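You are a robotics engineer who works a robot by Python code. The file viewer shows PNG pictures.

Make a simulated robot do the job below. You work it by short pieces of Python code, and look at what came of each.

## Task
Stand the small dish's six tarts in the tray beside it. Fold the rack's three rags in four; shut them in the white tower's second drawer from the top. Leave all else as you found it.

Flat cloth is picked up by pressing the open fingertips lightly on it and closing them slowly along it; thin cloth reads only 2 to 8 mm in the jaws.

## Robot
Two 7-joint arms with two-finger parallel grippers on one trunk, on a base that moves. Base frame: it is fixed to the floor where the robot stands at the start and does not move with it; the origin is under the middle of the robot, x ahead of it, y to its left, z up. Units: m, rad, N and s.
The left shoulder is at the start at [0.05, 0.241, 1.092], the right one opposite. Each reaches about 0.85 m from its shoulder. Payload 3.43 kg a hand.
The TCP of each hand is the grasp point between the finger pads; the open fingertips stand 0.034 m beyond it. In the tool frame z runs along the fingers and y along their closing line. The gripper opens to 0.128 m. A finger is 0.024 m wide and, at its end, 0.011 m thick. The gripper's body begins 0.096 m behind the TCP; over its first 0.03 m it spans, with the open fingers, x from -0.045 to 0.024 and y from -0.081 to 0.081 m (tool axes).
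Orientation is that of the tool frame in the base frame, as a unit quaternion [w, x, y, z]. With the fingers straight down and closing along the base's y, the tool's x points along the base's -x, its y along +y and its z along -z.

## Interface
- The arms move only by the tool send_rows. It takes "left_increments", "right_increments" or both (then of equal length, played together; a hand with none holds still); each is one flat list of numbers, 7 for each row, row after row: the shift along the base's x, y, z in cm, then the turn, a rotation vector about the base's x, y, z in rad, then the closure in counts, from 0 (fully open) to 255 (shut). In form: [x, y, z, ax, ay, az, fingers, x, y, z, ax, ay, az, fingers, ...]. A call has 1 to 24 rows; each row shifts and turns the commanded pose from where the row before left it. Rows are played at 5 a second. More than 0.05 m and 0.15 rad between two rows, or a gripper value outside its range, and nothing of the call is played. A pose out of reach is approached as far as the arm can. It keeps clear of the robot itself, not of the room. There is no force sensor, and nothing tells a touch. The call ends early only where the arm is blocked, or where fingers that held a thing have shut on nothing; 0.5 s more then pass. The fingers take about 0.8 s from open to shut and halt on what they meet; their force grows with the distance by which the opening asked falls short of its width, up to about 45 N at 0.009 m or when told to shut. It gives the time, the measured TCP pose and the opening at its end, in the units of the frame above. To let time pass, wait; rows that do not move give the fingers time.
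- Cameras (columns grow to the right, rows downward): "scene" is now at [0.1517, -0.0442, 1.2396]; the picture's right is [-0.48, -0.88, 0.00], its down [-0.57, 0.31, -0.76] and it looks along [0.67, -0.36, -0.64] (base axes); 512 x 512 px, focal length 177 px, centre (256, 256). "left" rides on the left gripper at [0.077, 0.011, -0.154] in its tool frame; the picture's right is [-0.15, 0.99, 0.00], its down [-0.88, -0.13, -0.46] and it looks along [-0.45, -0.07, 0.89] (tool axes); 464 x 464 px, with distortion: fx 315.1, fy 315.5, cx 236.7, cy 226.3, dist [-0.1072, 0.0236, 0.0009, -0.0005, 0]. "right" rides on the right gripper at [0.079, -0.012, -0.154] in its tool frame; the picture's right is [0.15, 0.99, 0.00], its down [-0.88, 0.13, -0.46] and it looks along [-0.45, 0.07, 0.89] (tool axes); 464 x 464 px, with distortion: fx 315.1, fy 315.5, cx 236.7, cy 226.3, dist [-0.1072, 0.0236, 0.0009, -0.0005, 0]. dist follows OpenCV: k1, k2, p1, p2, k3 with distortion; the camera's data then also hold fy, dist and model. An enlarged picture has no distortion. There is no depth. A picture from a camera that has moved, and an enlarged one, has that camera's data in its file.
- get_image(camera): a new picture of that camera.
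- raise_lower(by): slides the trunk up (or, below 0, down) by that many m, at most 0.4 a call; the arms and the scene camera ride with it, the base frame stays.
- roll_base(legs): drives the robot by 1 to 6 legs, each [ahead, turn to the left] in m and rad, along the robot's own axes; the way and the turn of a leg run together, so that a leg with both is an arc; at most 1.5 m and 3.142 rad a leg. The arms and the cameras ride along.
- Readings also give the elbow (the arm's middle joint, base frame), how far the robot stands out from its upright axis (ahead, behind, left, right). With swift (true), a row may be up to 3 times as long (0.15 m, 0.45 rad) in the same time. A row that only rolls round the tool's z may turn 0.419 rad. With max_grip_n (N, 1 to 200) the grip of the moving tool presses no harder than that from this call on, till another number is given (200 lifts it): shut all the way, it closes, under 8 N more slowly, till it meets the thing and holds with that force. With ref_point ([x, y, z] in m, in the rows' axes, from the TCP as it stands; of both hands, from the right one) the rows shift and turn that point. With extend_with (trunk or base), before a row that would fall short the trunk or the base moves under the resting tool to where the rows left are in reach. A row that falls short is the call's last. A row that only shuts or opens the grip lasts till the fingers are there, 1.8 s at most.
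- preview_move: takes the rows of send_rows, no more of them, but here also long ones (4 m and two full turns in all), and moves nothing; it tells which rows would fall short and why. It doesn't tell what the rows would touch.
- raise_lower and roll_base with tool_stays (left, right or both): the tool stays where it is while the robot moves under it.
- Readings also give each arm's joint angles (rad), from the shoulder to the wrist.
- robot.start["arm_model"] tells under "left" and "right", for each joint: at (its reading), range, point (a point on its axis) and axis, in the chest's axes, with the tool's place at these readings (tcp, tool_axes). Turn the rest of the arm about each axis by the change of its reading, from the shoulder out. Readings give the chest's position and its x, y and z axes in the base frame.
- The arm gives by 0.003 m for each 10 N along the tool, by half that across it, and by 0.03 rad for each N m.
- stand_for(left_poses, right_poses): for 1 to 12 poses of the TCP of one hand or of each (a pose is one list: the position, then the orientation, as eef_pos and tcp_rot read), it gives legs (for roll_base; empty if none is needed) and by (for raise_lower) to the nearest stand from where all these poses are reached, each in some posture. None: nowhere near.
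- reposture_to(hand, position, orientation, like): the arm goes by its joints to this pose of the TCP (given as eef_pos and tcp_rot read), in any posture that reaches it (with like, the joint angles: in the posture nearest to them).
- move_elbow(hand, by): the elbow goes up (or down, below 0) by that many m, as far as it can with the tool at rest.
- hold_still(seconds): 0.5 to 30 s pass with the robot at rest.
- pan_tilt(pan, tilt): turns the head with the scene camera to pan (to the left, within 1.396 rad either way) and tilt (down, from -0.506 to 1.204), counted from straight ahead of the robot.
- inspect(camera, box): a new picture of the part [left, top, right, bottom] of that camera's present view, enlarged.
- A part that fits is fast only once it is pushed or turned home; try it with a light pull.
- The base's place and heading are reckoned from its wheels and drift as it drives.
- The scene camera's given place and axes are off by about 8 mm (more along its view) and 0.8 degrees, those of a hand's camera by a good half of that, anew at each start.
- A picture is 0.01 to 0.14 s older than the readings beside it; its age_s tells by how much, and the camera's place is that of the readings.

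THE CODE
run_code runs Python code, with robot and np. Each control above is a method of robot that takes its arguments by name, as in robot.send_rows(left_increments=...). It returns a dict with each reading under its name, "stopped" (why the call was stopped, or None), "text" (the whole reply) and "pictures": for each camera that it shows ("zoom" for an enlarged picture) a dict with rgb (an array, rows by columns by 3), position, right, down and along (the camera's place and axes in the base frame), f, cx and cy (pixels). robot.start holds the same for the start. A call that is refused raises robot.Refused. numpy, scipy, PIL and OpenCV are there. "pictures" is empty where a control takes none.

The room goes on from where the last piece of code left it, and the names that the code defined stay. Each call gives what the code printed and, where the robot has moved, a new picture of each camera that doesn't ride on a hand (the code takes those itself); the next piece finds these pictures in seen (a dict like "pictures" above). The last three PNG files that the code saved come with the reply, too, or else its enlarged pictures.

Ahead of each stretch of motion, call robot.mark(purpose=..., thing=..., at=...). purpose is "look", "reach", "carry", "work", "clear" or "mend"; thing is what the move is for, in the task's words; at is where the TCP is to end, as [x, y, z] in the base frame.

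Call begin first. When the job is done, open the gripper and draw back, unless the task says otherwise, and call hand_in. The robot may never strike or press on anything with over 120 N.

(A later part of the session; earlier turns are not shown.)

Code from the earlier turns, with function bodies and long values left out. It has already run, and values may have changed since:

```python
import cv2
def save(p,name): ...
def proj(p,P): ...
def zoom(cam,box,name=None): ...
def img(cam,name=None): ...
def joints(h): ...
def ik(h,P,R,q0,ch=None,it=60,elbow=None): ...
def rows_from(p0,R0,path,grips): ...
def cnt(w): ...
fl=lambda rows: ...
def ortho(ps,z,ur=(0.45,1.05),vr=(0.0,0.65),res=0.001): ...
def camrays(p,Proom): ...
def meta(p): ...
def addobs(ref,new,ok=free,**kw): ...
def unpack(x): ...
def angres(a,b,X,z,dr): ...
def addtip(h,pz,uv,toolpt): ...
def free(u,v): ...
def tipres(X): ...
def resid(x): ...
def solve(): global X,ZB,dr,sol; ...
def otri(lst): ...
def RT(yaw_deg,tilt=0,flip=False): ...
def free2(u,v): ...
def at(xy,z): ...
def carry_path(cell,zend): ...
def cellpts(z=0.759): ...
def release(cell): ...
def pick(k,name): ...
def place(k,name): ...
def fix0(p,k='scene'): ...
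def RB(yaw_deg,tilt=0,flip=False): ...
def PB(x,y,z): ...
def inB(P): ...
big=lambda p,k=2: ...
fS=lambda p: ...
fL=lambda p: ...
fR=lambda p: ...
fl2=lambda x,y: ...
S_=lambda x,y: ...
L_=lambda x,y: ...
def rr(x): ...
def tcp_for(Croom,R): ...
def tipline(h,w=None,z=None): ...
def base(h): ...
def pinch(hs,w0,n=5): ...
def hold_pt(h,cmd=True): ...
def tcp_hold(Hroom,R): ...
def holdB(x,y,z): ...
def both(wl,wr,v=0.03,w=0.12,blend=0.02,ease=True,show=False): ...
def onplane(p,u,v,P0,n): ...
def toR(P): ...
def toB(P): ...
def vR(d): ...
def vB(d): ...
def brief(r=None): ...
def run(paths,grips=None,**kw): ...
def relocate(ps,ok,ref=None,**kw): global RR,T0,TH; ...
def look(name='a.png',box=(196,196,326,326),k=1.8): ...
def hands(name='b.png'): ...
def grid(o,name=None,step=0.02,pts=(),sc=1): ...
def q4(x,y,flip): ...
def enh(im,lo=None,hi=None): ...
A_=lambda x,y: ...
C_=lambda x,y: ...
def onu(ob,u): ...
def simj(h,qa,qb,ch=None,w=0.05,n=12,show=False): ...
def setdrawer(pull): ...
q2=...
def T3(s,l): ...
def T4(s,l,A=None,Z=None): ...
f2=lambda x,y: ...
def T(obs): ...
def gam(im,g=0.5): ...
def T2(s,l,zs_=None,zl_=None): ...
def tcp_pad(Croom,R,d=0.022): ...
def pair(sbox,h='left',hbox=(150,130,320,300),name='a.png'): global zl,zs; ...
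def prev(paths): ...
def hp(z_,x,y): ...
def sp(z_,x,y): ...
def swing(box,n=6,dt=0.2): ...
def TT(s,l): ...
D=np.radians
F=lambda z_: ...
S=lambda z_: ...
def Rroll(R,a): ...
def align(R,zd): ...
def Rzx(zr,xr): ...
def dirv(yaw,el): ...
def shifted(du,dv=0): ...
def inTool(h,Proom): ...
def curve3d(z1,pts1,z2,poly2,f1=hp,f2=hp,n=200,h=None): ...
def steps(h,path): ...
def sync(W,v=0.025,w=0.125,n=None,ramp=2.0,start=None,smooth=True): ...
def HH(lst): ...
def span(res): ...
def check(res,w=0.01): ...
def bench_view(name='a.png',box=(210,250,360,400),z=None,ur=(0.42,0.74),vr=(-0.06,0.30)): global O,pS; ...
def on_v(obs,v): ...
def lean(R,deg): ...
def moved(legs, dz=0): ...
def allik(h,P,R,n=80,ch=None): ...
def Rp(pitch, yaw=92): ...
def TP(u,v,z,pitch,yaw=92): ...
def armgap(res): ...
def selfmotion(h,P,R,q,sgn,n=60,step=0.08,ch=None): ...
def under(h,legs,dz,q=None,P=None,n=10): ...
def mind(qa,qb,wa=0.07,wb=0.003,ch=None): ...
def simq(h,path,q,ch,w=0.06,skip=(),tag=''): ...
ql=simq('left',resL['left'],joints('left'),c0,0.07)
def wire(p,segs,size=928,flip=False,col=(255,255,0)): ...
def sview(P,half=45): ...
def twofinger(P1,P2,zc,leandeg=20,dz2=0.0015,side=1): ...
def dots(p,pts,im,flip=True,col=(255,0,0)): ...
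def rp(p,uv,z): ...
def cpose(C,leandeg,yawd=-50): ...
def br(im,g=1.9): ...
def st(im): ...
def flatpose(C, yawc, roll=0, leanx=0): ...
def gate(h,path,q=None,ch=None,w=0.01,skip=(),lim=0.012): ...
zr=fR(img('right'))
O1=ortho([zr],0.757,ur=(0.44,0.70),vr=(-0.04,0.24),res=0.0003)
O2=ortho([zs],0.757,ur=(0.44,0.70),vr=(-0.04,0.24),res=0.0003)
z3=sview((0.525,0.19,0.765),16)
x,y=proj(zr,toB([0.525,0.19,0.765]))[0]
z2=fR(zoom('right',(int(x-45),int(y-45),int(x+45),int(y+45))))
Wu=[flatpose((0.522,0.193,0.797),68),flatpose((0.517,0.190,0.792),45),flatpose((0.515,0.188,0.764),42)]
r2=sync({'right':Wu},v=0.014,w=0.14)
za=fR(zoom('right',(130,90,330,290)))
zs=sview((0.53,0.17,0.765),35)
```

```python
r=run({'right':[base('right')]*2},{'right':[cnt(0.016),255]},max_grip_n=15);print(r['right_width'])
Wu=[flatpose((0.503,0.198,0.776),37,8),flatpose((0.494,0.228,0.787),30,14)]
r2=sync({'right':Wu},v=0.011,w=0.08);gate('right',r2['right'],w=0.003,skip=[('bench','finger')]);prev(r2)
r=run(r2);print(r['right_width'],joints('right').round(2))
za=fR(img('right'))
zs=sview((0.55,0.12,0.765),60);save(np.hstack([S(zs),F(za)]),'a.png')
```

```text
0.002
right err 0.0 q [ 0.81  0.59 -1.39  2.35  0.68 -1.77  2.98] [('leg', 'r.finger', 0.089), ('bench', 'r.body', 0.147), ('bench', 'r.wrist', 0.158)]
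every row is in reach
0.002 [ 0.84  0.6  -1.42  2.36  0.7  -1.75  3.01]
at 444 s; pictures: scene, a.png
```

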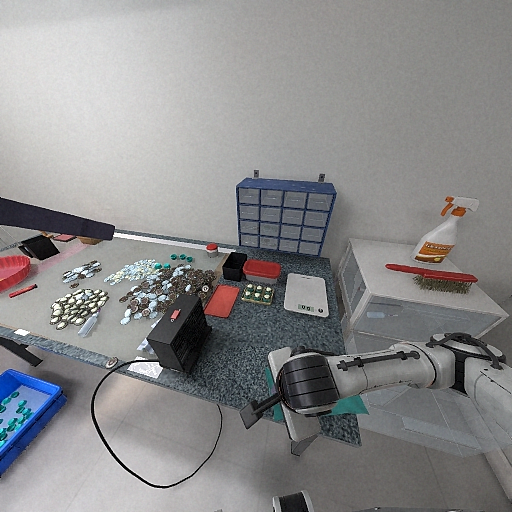

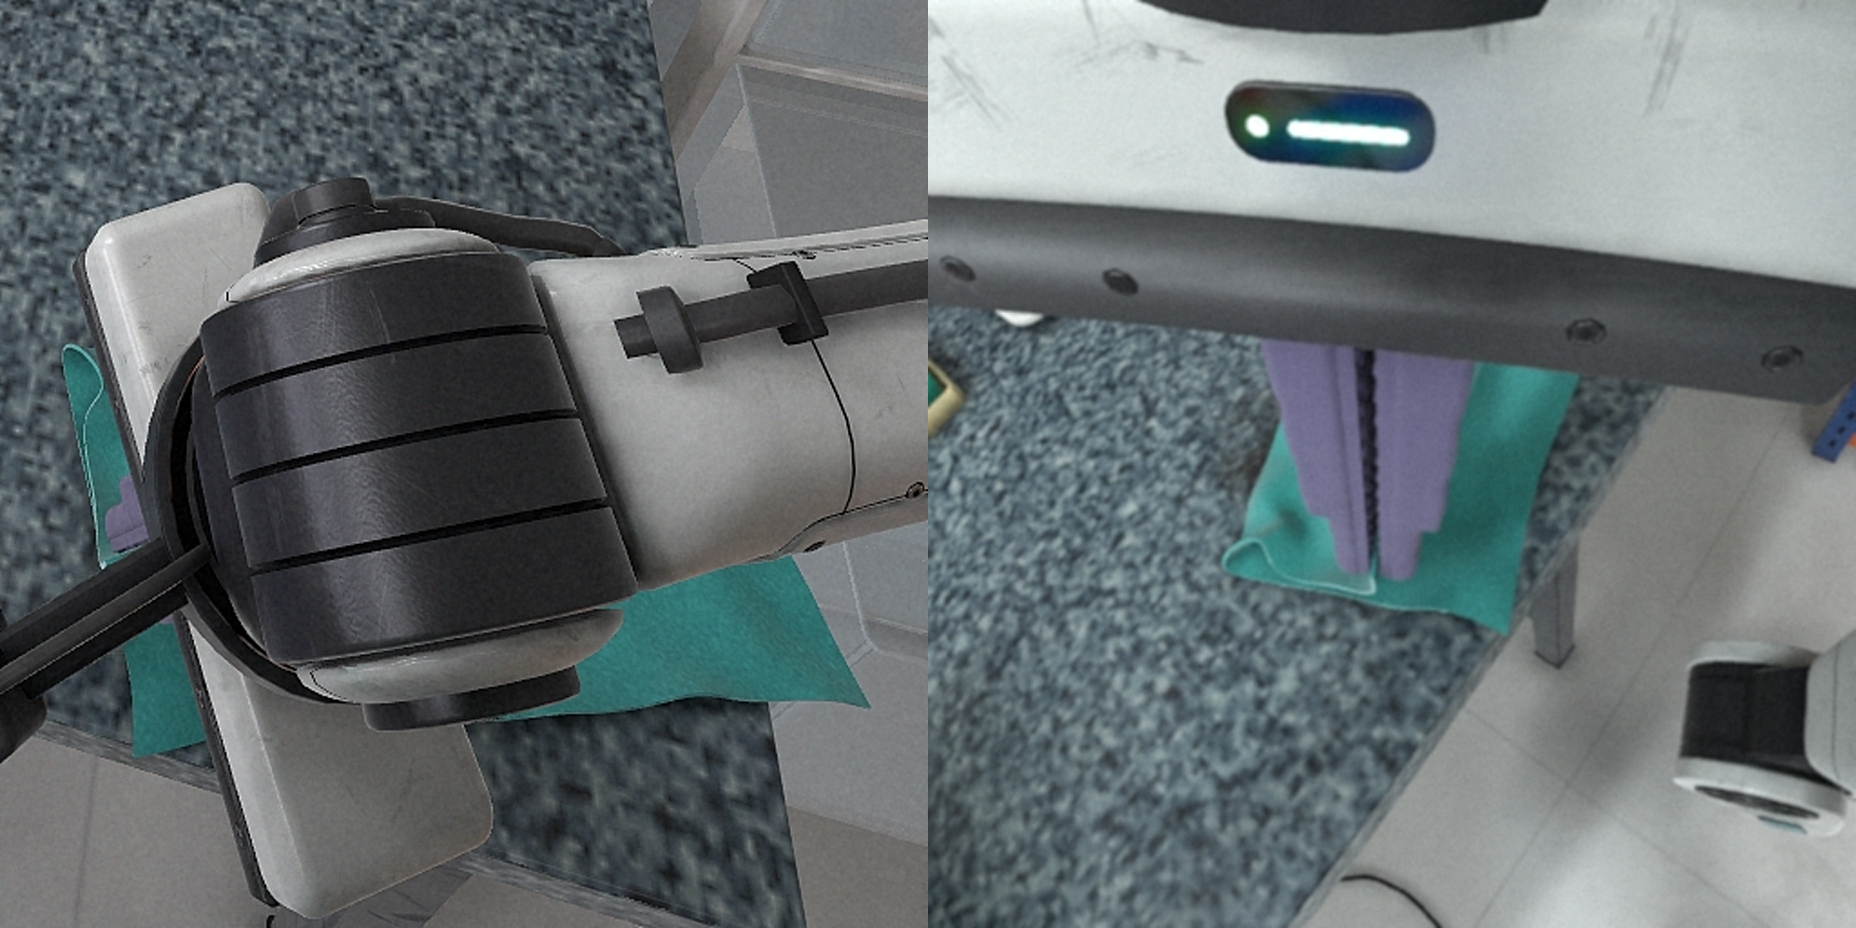

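```python
Rpin=RT(-76,D(45))
WL=HH([((0.50,0.43,1.02),RT(-50,D(48))),((0.545,0.30,0.815),Rpin)])
rl=sync({'left':WL},v=0.04,w=0.14)
ql=gate('left',rl['left'],w=0.03);print(mind(ql,joints('right'),0.03),len(rl['left']))
q2=ik('left',*HH([((0.563,0.238,0.755),Rpin)])[0],ql)[0];print(mind(q2,joints('right'),0.03))
prev(rl)
```

```text
left err 0.0 q [ 1.1   0.63 -1.52  1.82  1.62 -0.78 -0.71] [('heater', 'l.cam', -0.009), ('heater', 'l.wrist', 0.025), ('heater', 'l.body', 0.04)]
Traceback (most recent call last):
  File "code252", line 4, in <module>
    ql=gate('left',rl['left'],w=0.03);print(mind(ql,joints('right'),0.03),len(rl['left']))
  File "code242", line 6, in gate
    assert ws[0][2]>=lim,'too close'
           ^^^^^^^^^^^^^
AssertionError: too close
at 444 s; pictures: none, as the robot has not moved
```

```python
Rpin=RT(-76,D(32))
WL=HH([((0.50,0.37,1.05),RT(-50,D(42))),((0.54,0.30,0.90),RT(-70,D(35))),((0.56,0.268,0.805),Rpin)])
rl=sync({'left':WL},v=0.04,w=0.14)
ql=gate('left',rl['left'],w=0.03);print(mind(ql,joints('right'),0.03),len(rl['left']))
q2=ik('left',*HH([((0.563,0.238,0.755),Rpin)])[0],ql)[0];print(mind(q2,joints('right'),0.03))
for yw,rr,C in [(42,0,(0.512,0.205,0.76)),(45,10,(0.512,0.19,0.76)),(60,8,(0.512,0.19,0.76))]:
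    q3=ik('right',*flatpose(C,yw,rr),joints('right'))[0];print(yw,mind(q2,q3,0.03,0.04),mind(ql,q3,0.03,0.04))
q=joints('left');m=[]
for x in rl['left']:
    q=ik('left',*x,q)[0];m.append(mind(q,joints('right'),0.03)[0])
print(m)
prev(rl)
```

```text
left err 0.0 q [ 1.21  0.4  -1.58  1.75  1.42 -0.96 -0.39] [('heater', 'l.cam', 0.037), ('bench', 'l.finger', 0.055), ('heater', 'l.fore', 0.084)]
(0.013, 'l.body', 'r.body') 15
(0.011, 'l.body', 'r.body')
42 (0.004, 'l.wrist', 'r.body') (0.007, 'l.finger', 'r.finger')
45 (0.01, 'l.finger', 'r.finger') (0.027, 'l.finger', 'r.finger')
60 (0.005, 'l.finger', 'r.finger') (0.029, 'l.finger', 'r.finger')
[0.276, 0.268, 0.229, 0.192, 0.159, 0.127, 0.102, 0.083, 0.05, 0.023, 0.013, 0.023, 0.028, 0.019, 0.013]
every row is in reach
at 444 s; pictures: scene
```

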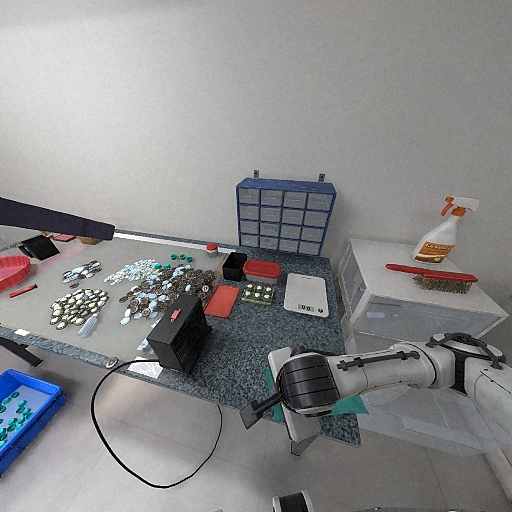

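```python
r2=sync({'right':[flatpose((0.488,0.230,0.766),32,20)]},v=0.011,w=0.08);gate('right',r2['right'],w=0.003,skip=[('bench','finger')]);prev(r2)
r=run(r2)
run({'right':[base('right')]},{'right':[cnt(0.03)]})
Wu=[flatpose((0.478,0.226,0.80),36,16),flatpose((0.51,0.16,0.835),70,5),TP(0.575,0.03,0.84,-80,120)]
r2=sync({'right':Wu},v=0.03,w=0.14);gate('right',r2['right'],w=0.03,skip=[('bench','finger')]);prev(r2)
r=run(r2);print(joints('right').round(2))
zr=fR(img('right'));zs=sview((0.55,0.12,0.765),60)
O2=ortho([zs],0.757,ur=(0.44,0.70),vr=(-0.02,0.28),res=0.0003)
save(np.hstack([S(zs),F(zr)]),'a.png');grid(O2,'b.png')
```

```text
right err 0.0 q [ 0.73  0.62 -1.49  2.38  0.44 -1.71  2.98] [('bench', 'r.body', 0.123), ('leg', 'r.finger', 0.127), ('bench', 'r.wrist', 0.149)]
every row is in reach
right err 0.0 q [ 0.99  1.46 -1.22  2.23  1.53 -1.33  0.59] [('leg', 'r.finger', 0.115), ('post', 'r.fore', 0.124), ('post', 'r.upper', 0.124)]
every row is in reach
[ 0.9   1.46 -1.12  2.24  1.52 -1.34  0.59]
at 449 s; pictures: scene, a.png, b.png
```

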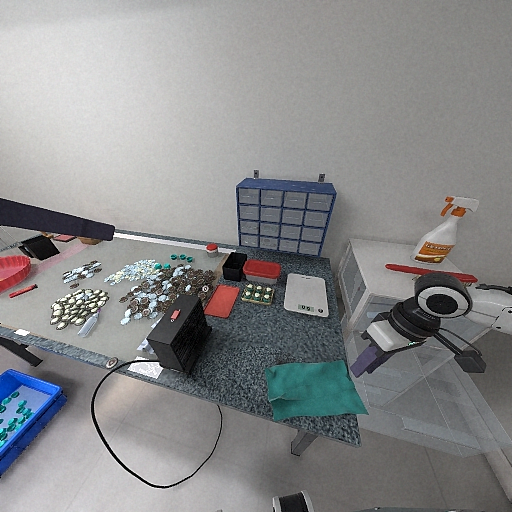

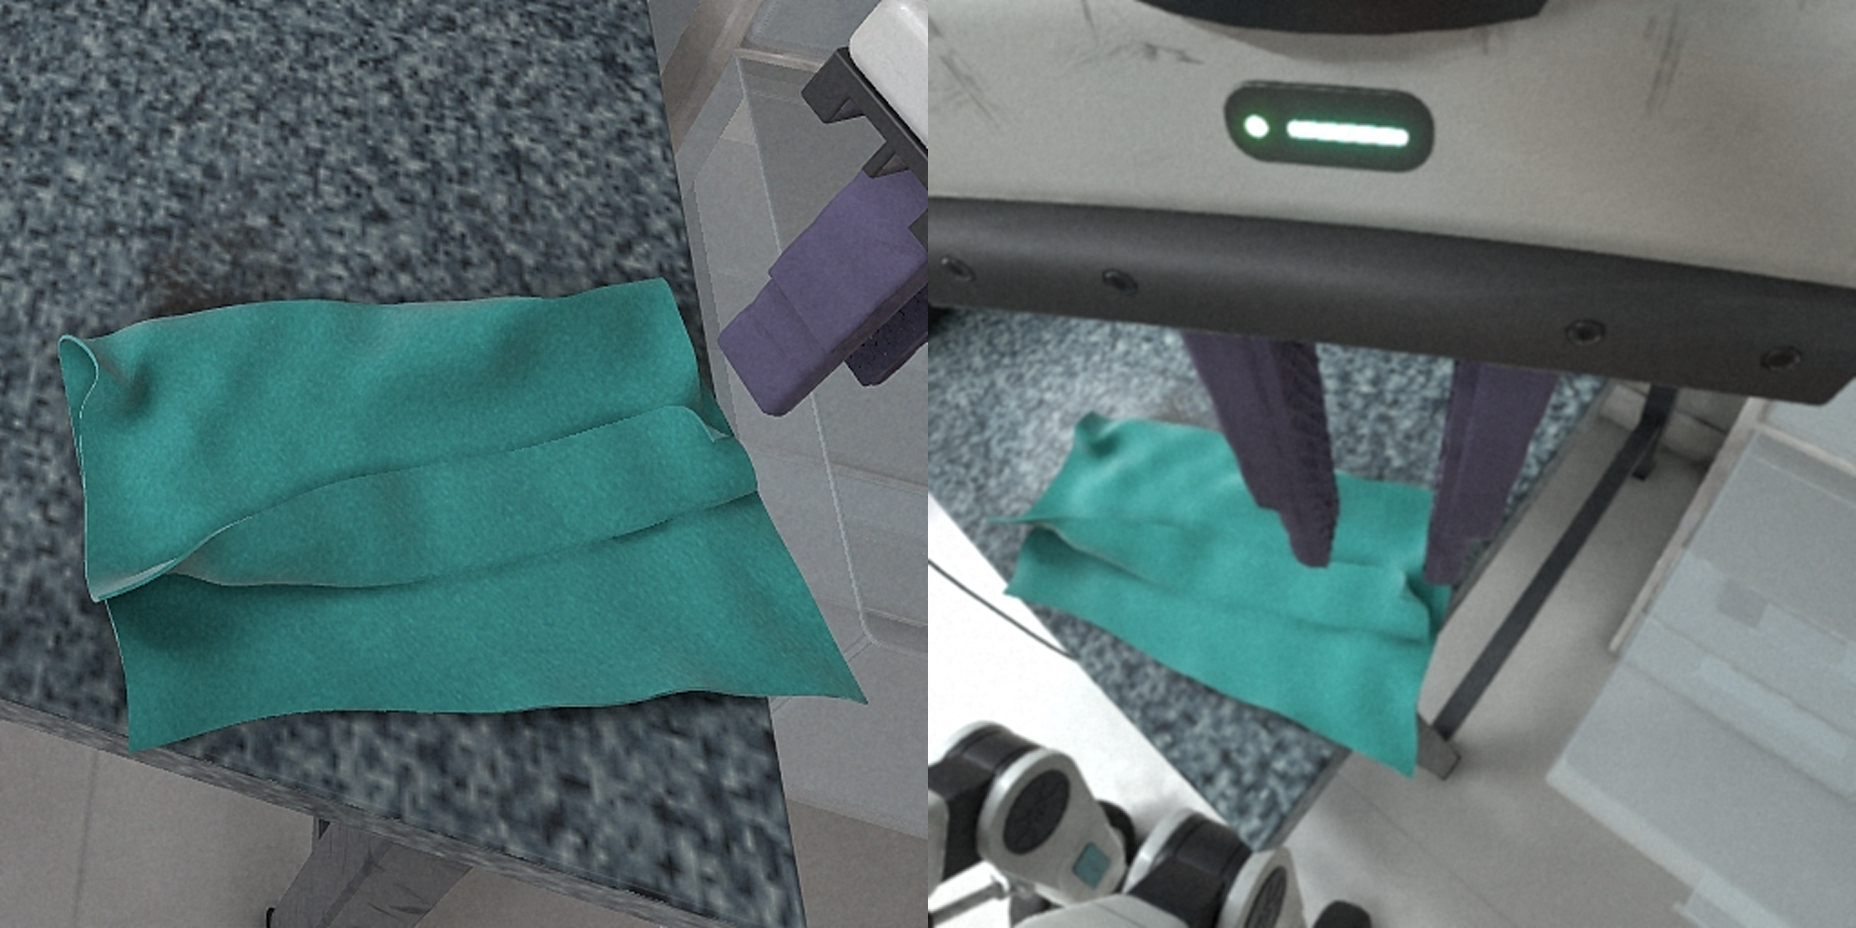

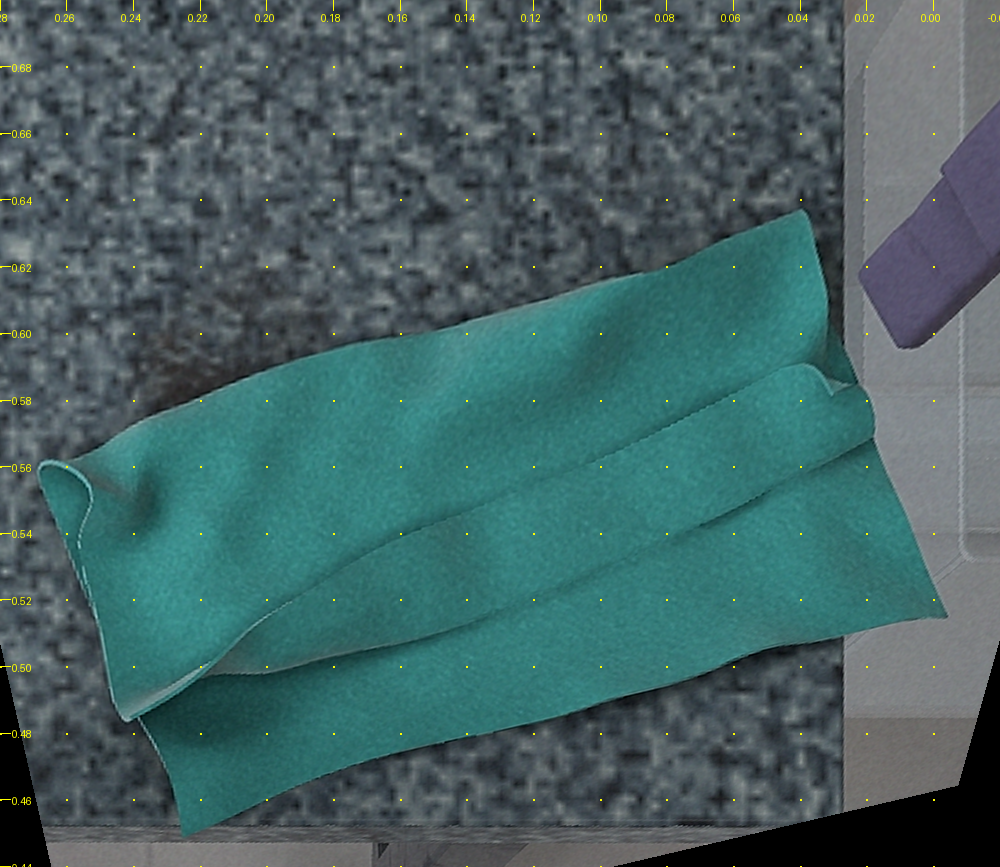

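```python
z3=sview((0.58,0.03,0.757),11);x,y=proj(zr,toB([0.58,0.03,0.757]))[0];z2=fR(zoom('right',(int(x-39),int(y-39),int(x+39),int(y+39))))
save(np.hstack([st(S(z3)),st(F(z2))]),'a.png')
```

```text
at 449 s; pictures: a.png
```

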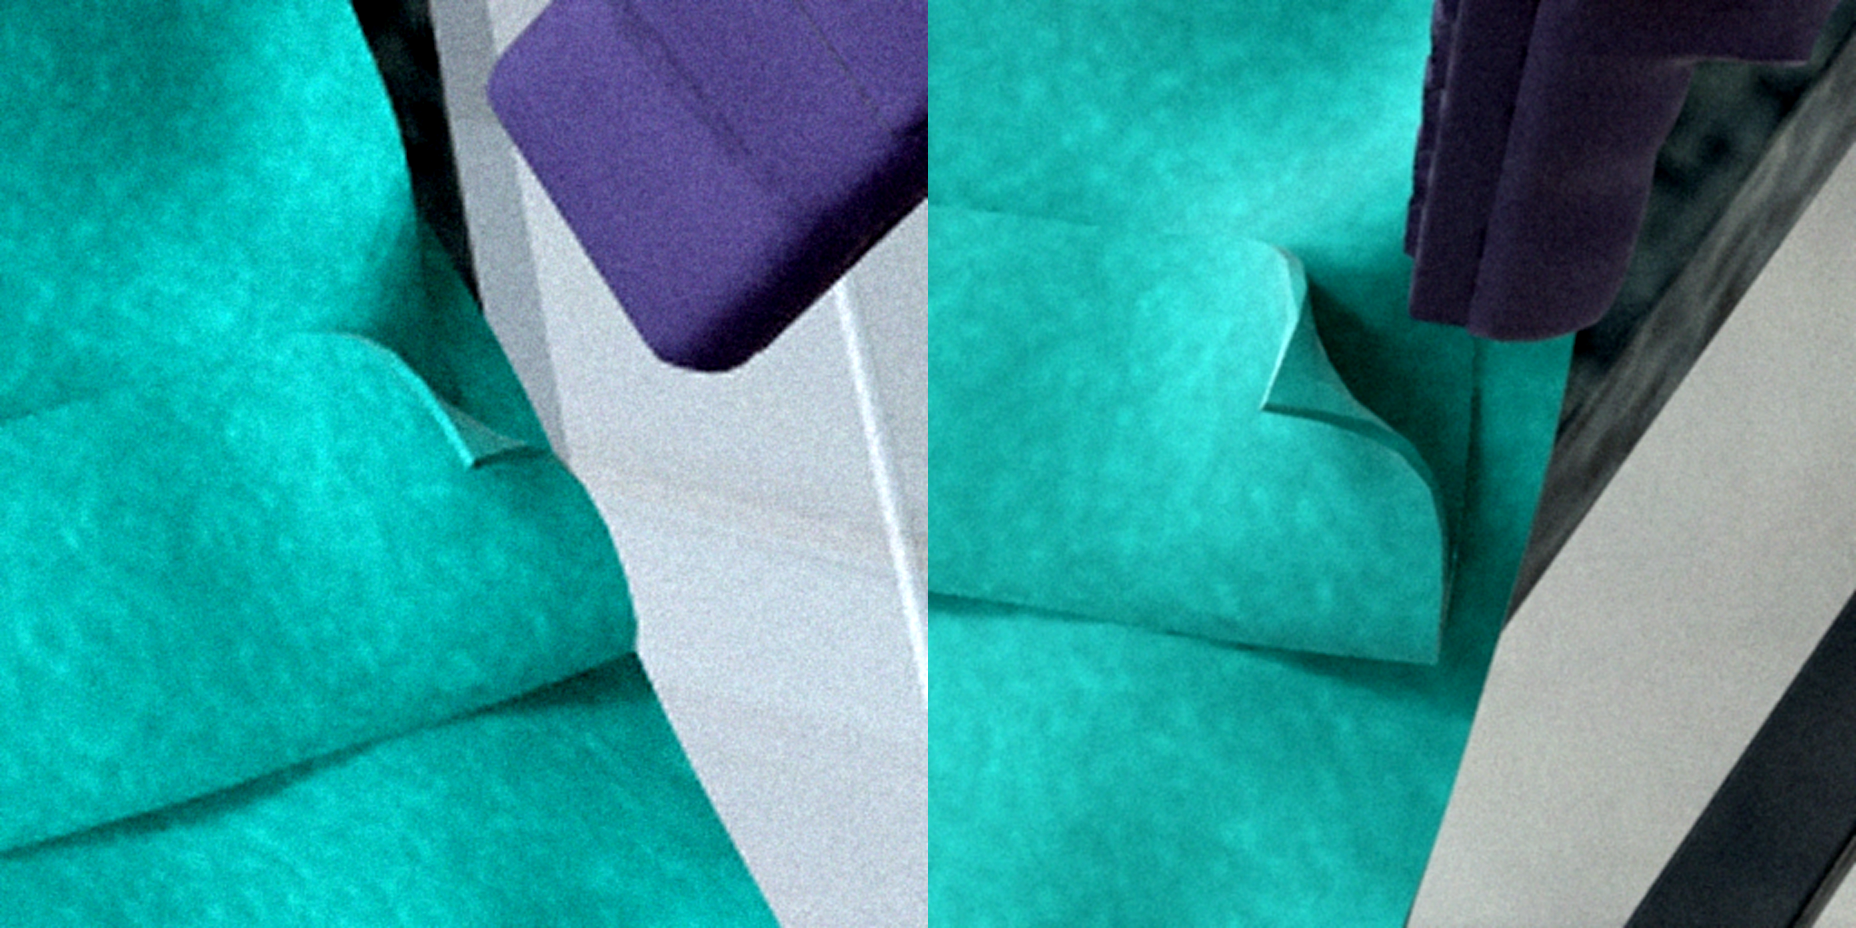

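```python
print('R tip',T([sp(z3,472,467),hp(z2,1262-928,408)]),'base far',T([sp(z3,350,334),hp(z2,1270-928,244)]),'fold end',T([sp(z3,637,650),hp(z2,1437-928,664)]))
print('L tip',T([sp(zs,100,601),hp(zr,987-928,520)]),'BL',T([sp(zs,131,751),hp(zr,1004-928,594)]),'BR',T([sp(zs,867,702),hp(zr,1413-928,777)]))
```

```text
R tip (array([0.575, 0.035, 0.77 ]), array([0.0002, 0.0002])) base far (array([0.586, 0.044, 0.767]), array([0., 0.])) fold end (array([0.57 , 0.017, 0.755]), array([0.0002, 0.0002]))
L tip (array([0.478, 0.24 , 0.778]), array([0.001, 0.001])) BL (array([0.451, 0.224, 0.747]), array([0.0009, 0.0009])) BR (array([ 0.52 , -0.011,  0.742]), array([0.0002, 0.0002]))
at 449 s; pictures: none, as the robot has not moved
```

```python
RLc=RT(-58,D(30));CL=np.array([0.487,0.230,0.764])
RRc=RT(68,D(10));CR=np.array([0.577,0.037,0.7595])
WL=[(tcp_pad((0.46,0.37,1.0),RT(-35,D(40)),0.034),RT(-35,D(40))),(tcp_pad(CL+[-0.012,0.022,0.06],RLc,0.034),RLc),(tcp_pad(CL,RLc,0.034),RLc)]
WR=[(tcp_pad((0.576,0.03,0.825),RT(55,D(10)),0.034),RT(55,D(10))),(tcp_pad(CR+[0,-0.004,0.035],RRc,0.034),RRc),(tcp_pad(CR,RRc,0.034),RRc)]
rr=sync({'left':WL,'right':WR},v=0.035,w=0.14,ramp=3)
print(len(rr['left']),vR(RRc[:,1]).round(2),vR(base('right')[1][:,1]).round(2))
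ql=gate('left',rr['left'],w=0.036,skip=[('bench','finger')]);qr=gate('right',rr['right'],w=0.04,skip=[('bench','finger')]);print(mind(ql,qr,0.036,0.04));prev(rr)
```

```text
18 [-0.93  0.37  0.  ] [-0.49  0.85  0.17]
left err 0.0515 q [ 0.28  0.2  -0.95  2.05  0.52 -1.52 -0.25] [('heater', 'l.body', 0.102), ('heater', 'l.cam', 0.112), ('heater', 'l.finger', 0.115)]
right err 0.0 q [ 0.73  1.42 -1.28  2.26  1.11 -1.07  0.08] [('leg', 'r.finger', 0.039), ('post', 'r.fore', 0.108), ('post', 'r.upper', 0.108)]
(0.159, 'l.body', 'r.body')
left hand would fall short: row 5, 6, 7, 8, 9, 10, 11, 12 (row 5: joint 4 at its end (1 is at the shoulder); short by 0.033 m and 0.07 rad; another posture of the arm reaches the last pose; with extend_with the robot looks for a place from which the rows are in reach)
at 449 s; pictures: scene
```

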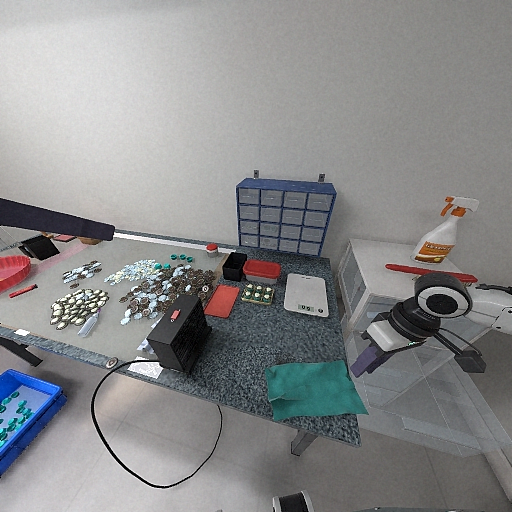

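```python
RLc=RT(-62,D(30))
WL=[(tcp_pad((0.53,0.36,1.03),RT(-48,D(40)),0.034),RT(-48,D(40))),(tcp_pad(CL+[-0.002,0.022,0.06],RLc,0.034),RLc),(tcp_pad(CL,RLc,0.034),RLc)]
rr=sync({'left':WL,'right':WR},v=0.035,w=0.14,ramp=3)
ql=gate('left',rr['left'],w=0.036,skip=[('bench','finger')]);print(mind(ql,qr,0.036,0.04),len(rr['left']));prev(rr)
```

```text
left err 0.0 q [ 1.1   0.4  -1.74  2.03  0.87 -0.96  0.32] [('heater', 'l.fore', 0.092), ('heater', 'l.cam', 0.093), ('heater', 'l.body', 0.109)]
(0.163, 'l.body', 'r.body') 18
every row is in reach
at 449 s; pictures: scene
```

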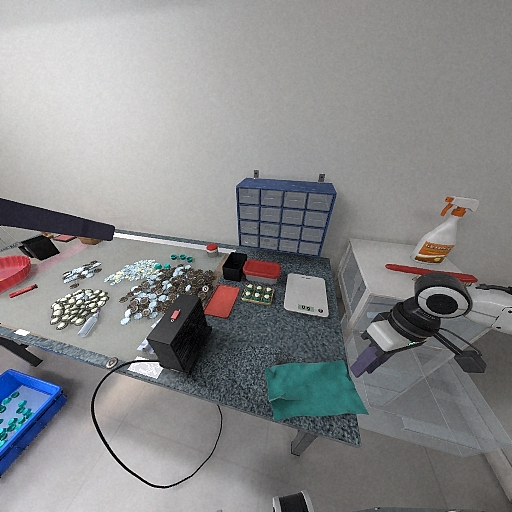

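```python
robot.mark(purpose='mend',thing='teal rag: take the hem by both corners',at=[float(x) for x in WR[-1][0]])
r=run(rr,{'left':cnt(0.036),'right':cnt(0.042)})
zl=fL(zoom('left',(130,90,330,290)));zr=fR(zoom('right',(130,90,330,290)));save(np.hstack([F(zl),F(zr)]),'a.png')
```

```text
at 453 s; pictures: scene, a.png
```

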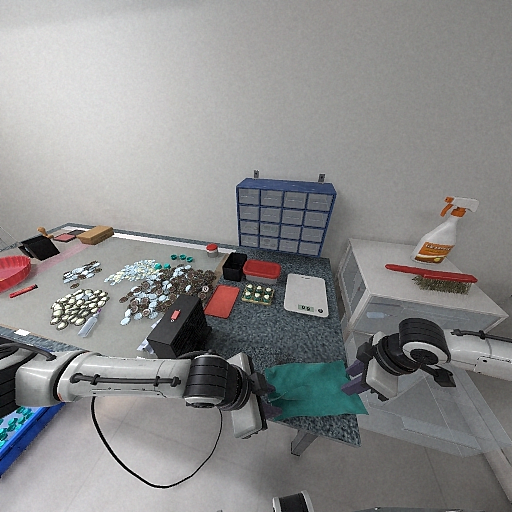

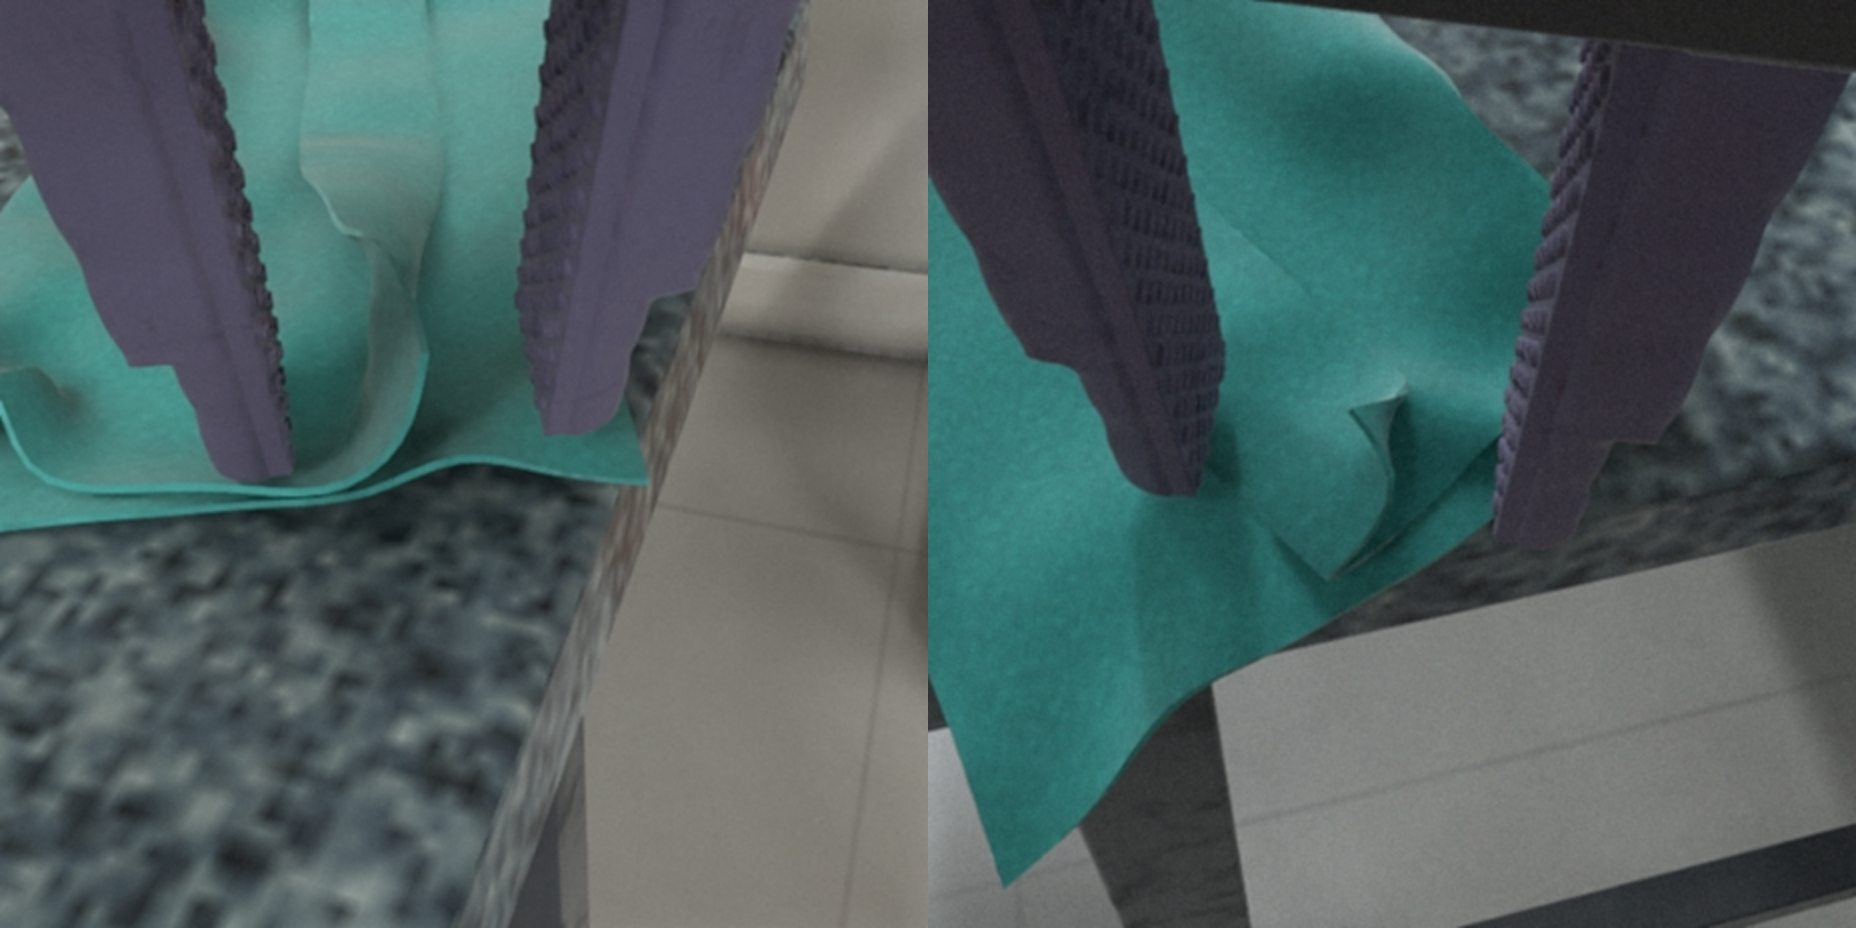

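```python
r=run({h:[base(h)]*3 for h in('left','right')},{'left':[cnt(0.026),cnt(0.014),255],'right':[cnt(0.028),cnt(0.014),255]},max_grip_n=15)
print(r['left_width'],r['right_width'],hold_pt('left'),hold_pt('right'))
zl=fL(zoom('left',(130,90,330,290)));zr=fR(zoom('right',(130,90,330,290)));save(np.hstack([F(zl),F(zr)]),'a.png')
```

```text
0.002 0.0019 [0.4826 0.2382 0.7621] [0.5735 0.0283 0.7609]
at 457 s; pictures: scene, a.png
```

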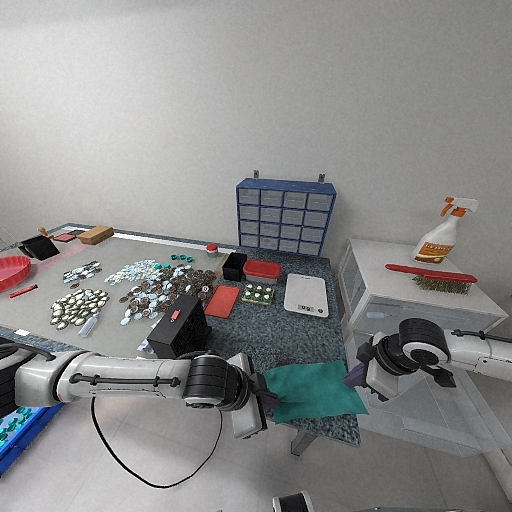

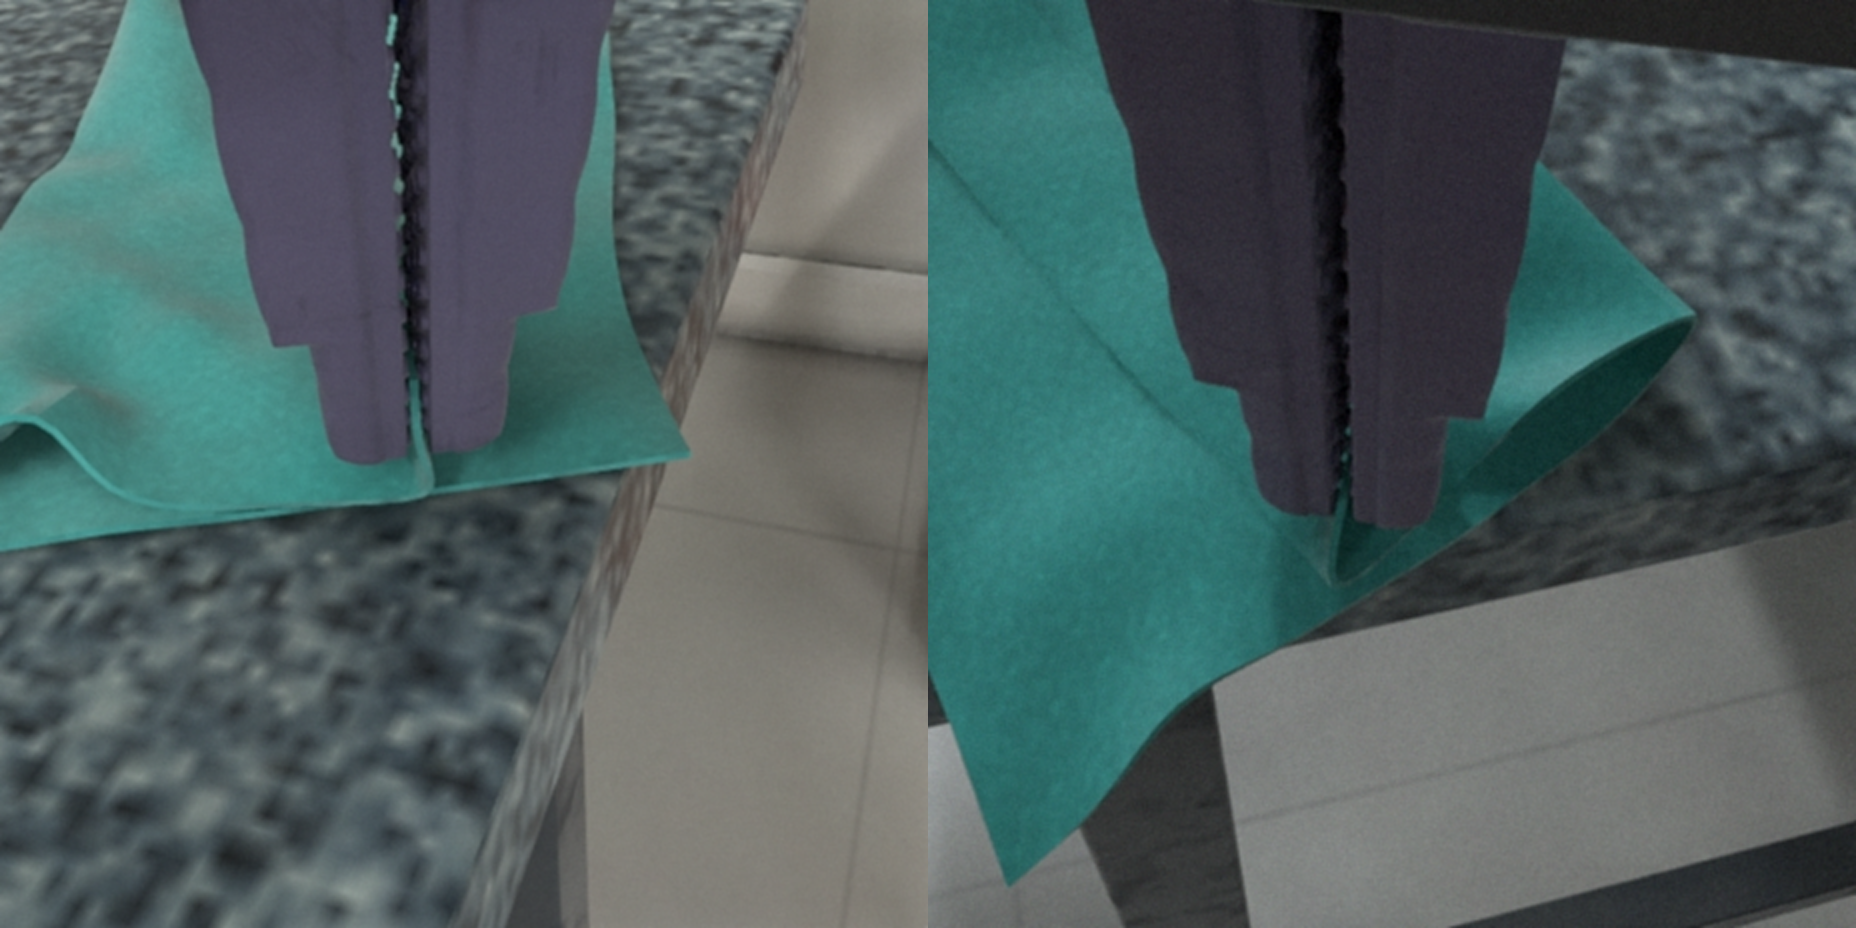

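```python
RLn=RT(-76,D(32));RRn=RT(74,D(14))
WL=HH([((0.495,0.242,0.795),RT(-64,D(30))),((0.585,0.251,0.835),RT(-69,D(31))),((0.675,0.254,0.818),RT(-74,D(32))),((0.722,0.253,0.803),RLn)])
WR=HH([((0.582,0.031,0.795),RT(72,D(11))),((0.645,0.031,0.835),RT(76,D(13))),((0.70,0.028,0.818),RT(75,D(14))),((0.722,0.026,0.803),RRn)])
rr=sync({'left':WL,'right':WR},v=0.018,w=0.1)
span(rr);ql=gate('left',rr['left'],w=0.003,skip=[('bench','finger')]);qr=gate('right',rr['right'],w=0.003,skip=[('bench','finger')]);print(mind(ql,qr,0.003,0.003),len(rr['left']));prev(rr)
```

```text
rows 17 span 0.227 0.2287
left err 0.0 q [ 1.25 -0.08 -1.46  0.78  1.7  -1.08 -0.97] [('heater', 'l.cam', 0.056), ('scale', 'l.finger', 0.061), ('heater', 'l.fore', 0.093)]
right err 0.0 q [ 0.9   1.24 -1.12  1.76  1.45 -1.21 -0.47] [('leg', 'r.finger', 0.05), ('tower', 'r.body', 0.052), ('scale', 'r.finger', 0.059)]
(0.182, 'l.finger', 'r.finger') 17
every row is in reach
at 457 s; pictures: scene
```

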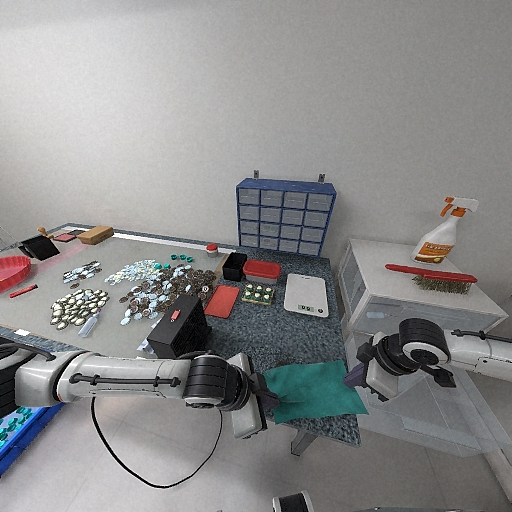

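```python
robot.mark(purpose='mend',thing='teal rag: open the hem and square the rag',at=[float(x) for x in WR[-1][0]])
r=run(rr);print(r['left_width'],r['right_width'])
zs=sview((0.60,0.13,0.765),66)
O2=ortho([zs],0.751,ur=(0.44,0.76),vr=(-0.04,0.30),res=0.00035)
save(np.hstack([S(zs),cv2.resize(grid(O2),(986,928))]),'a.png')
```

```text
left off by mm [-1.  -0.9  0.3]
0.002 0.0019
at 460 s; pictures: scene, a.png
```

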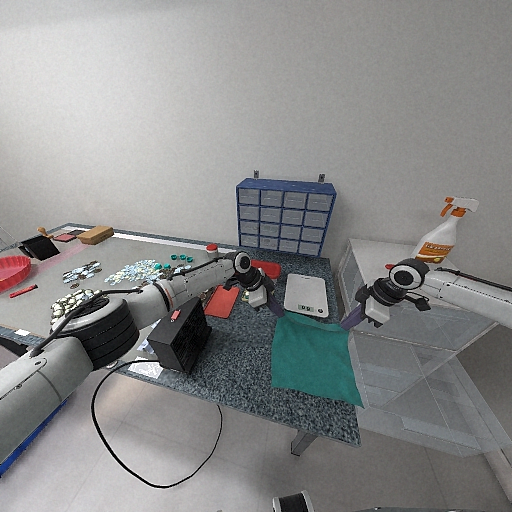

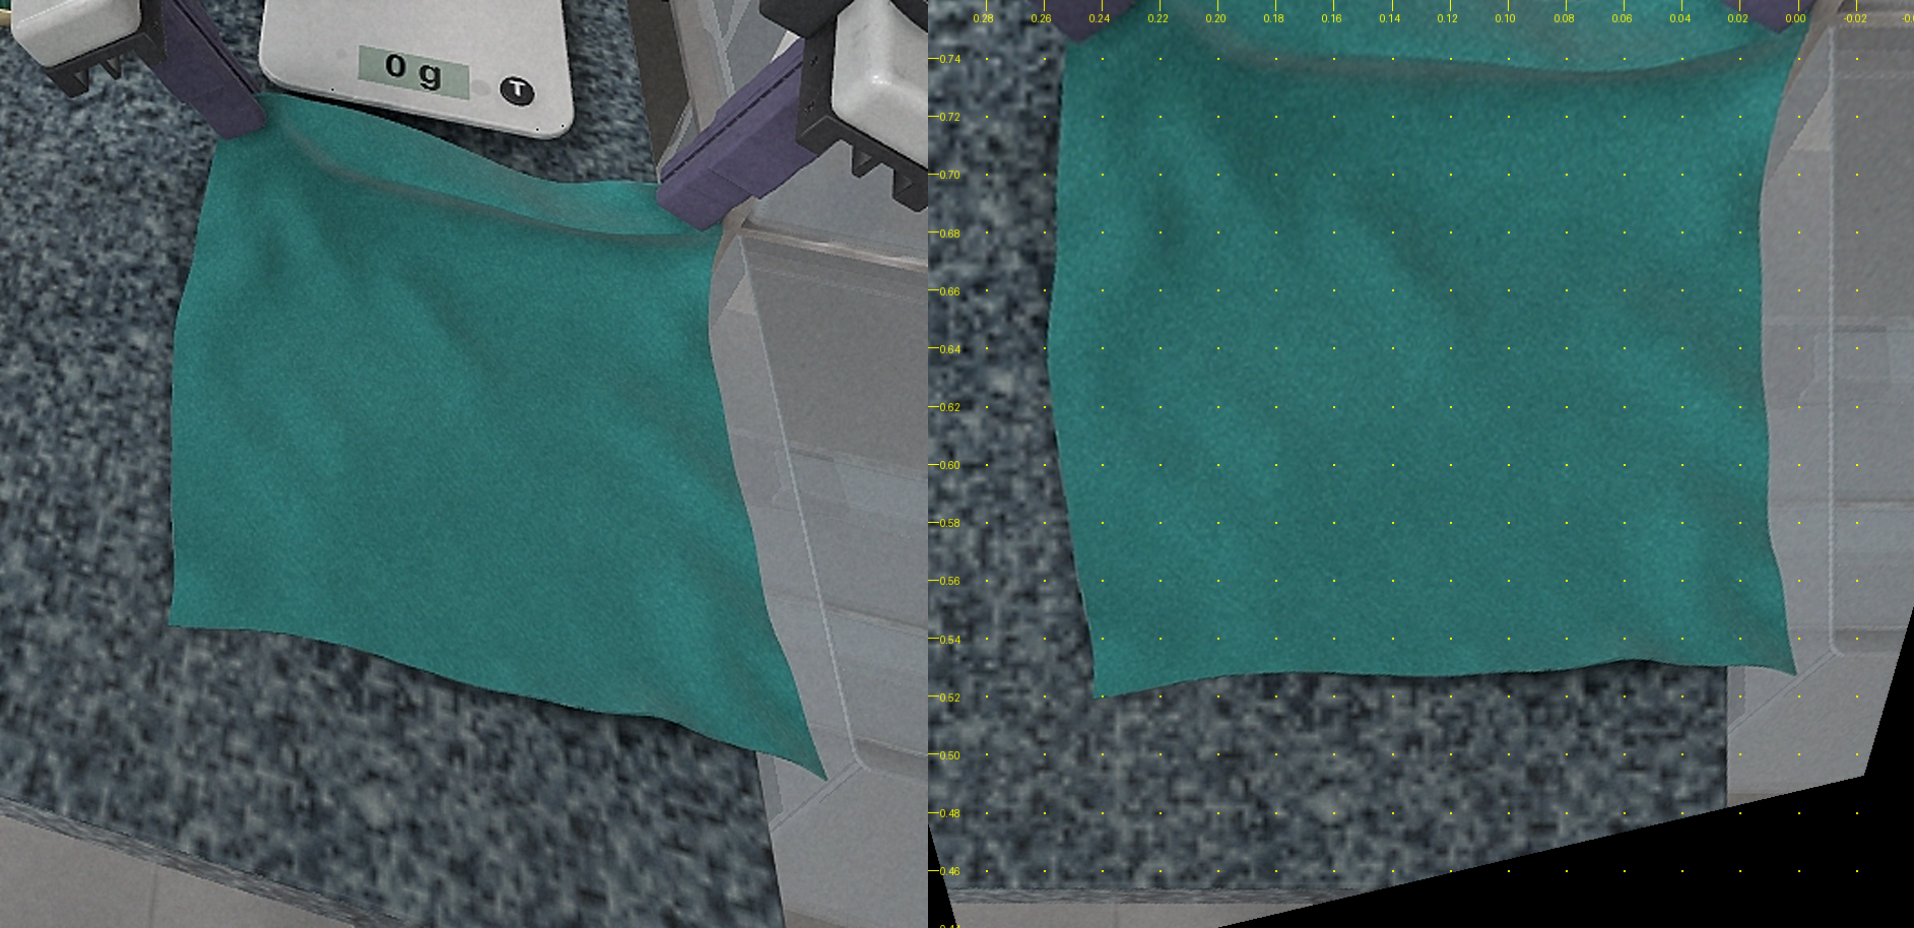

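```python
def lowpass(nL,nR,RL_,RR2,vL,vR_,off=0.022):
    sL,sR=hold_pt('left'),hold_pt('right');WL=[];WR=[]
    for du,z,ln,f in [(0.142,0.803,3,0.3),(0.093,0.797,14,0.6),(0.054,0.779,25,0.85),(off,0.767,30,1)]:
        WL.append(((nL+du,sL[1]+(vL-sL[1])*f,z),lean(RL_,ln)));WR.append(((nR+du,sR[1]+(vR_-sR[1])*f,z),lean(RR2,ln)))
    return HH(WL),HH(WR)
WL,WR=lowpass(0.521,0.527,RLn,RRn,0.238,0.011)
rr=sync({'left':WL,'right':WR},v=0.016,w=0.1)
span(rr);ql=gate('left',rr['left'],w=0.003,skip=[('bench','finger')]);qr=gate('right',rr['right'],w=0.003,skip=[('bench','finger')]);print(mind(ql,qr,0.003,0.003),len(rr['left']));prev(rr)
```

```text
rows 14 span 0.227 0.2271
left err 0.0 q [ 0.92  0.46 -1.72  2.03  0.3  -0.83  0.06] [('heater', 'l.cam', 0.049), ('scale', 'l.finger', 0.064), ('heater', 'l.fore', 0.069)]
right err 0.0092 q [ 0.48  1.6  -1.67  2.49 -0.36 -0.85  0.82] [('leg', 'r.finger', 0.045), ('tower', 'r.body', 0.055), ('scale', 'r.finger', 0.062)]
(0.183, 'l.finger', 'r.finger') 14
right hand would fall short: row 13 (row 13: joint 4 at its end (1 is at the shoulder); short by 0.007 m and 0.017 rad; the last pose is in reach with the trunk moved by 0.05 m; with extend_with the robot looks for a place from which the rows are in reach)
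at 460 s; pictures: scene
```

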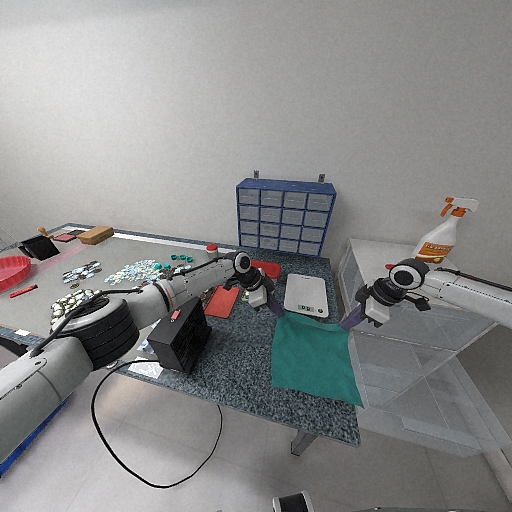

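```python
def lowpass(nL,nR,RL_,RR2,vL,vR_,off=0.022,kR=0.68,kL=1.0):
    sL,sR=hold_pt('left'),hold_pt('right');WL=[];WR=[]
    for du,z,ln,f in [(0.142,0.803,3,0.3),(0.093,0.797,14,0.6),(0.054,0.779,25,0.85),(off,0.767,30,1)]:
        WL.append(((nL+du,sL[1]+(vL-sL[1])*f,z),lean(RL_,ln*kL)));WR.append(((nR+du,sR[1]+(vR_-sR[1])*f,z),lean(RR2,ln*kR)))
    return HH(WL),HH(WR)
WL,WR=lowpass(0.521,0.527,RLn,RRn,0.238,0.011)
rr=sync({'left':WL,'right':WR},v=0.016,w=0.1)
gate('left',rr['left'],w=0.003,skip=[('bench','finger')]);gate('right',rr['right'],w=0.003,skip=[('bench','finger')])
def okprev(paths):
    kw={h+'_increments':fl(rows_from(*base(h),p,[255]*len(p))) for h,p in paths.items()}
    t=robot.preview_move(**kw)['text'];print(t[:400]);assert t.startswith('every row is in reach')
okprev(rr)
robot.mark(purpose='work',thing='teal rag: first fold',at=[float(x) for x in WR[-1][0]])
r=run(rr);print(r['left_width'],r['right_width'])
zl=fL(zoom('left',(100,60,360,320)));zr=fR(zoom('right',(100,60,360,320)));save(np.hstack([F(zl),F(zr)]),'b.png')
zs=sview((0.58,0.13,0.765),60)
O2=ortho([zs],0.753,ur=(0.44,0.76),vr=(-0.04,0.30),res=0.00035)
save(np.hstack([S(zs),cv2.resize(grid(O2),(986,928))]),'a.png')
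```

```text
left err 0.0 q [ 0.92  0.46 -1.72  2.03  0.3  -0.83  0.06] [('heater', 'l.cam', 0.049), ('scale', 'l.finger', 0.064), ('heater', 'l.fore', 0.069)]
right err 0.0064 q [ 0.62  1.64 -1.6   2.49  0.16 -0.75  0.52] [('leg', 'r.finger', 0.047), ('tower', 'r.body', 0.055), ('scale', 'r.finger', 0.062)]
every row is in reach
0.002 0.0019
at 464 s; pictures: scene, b.png, a.png
```

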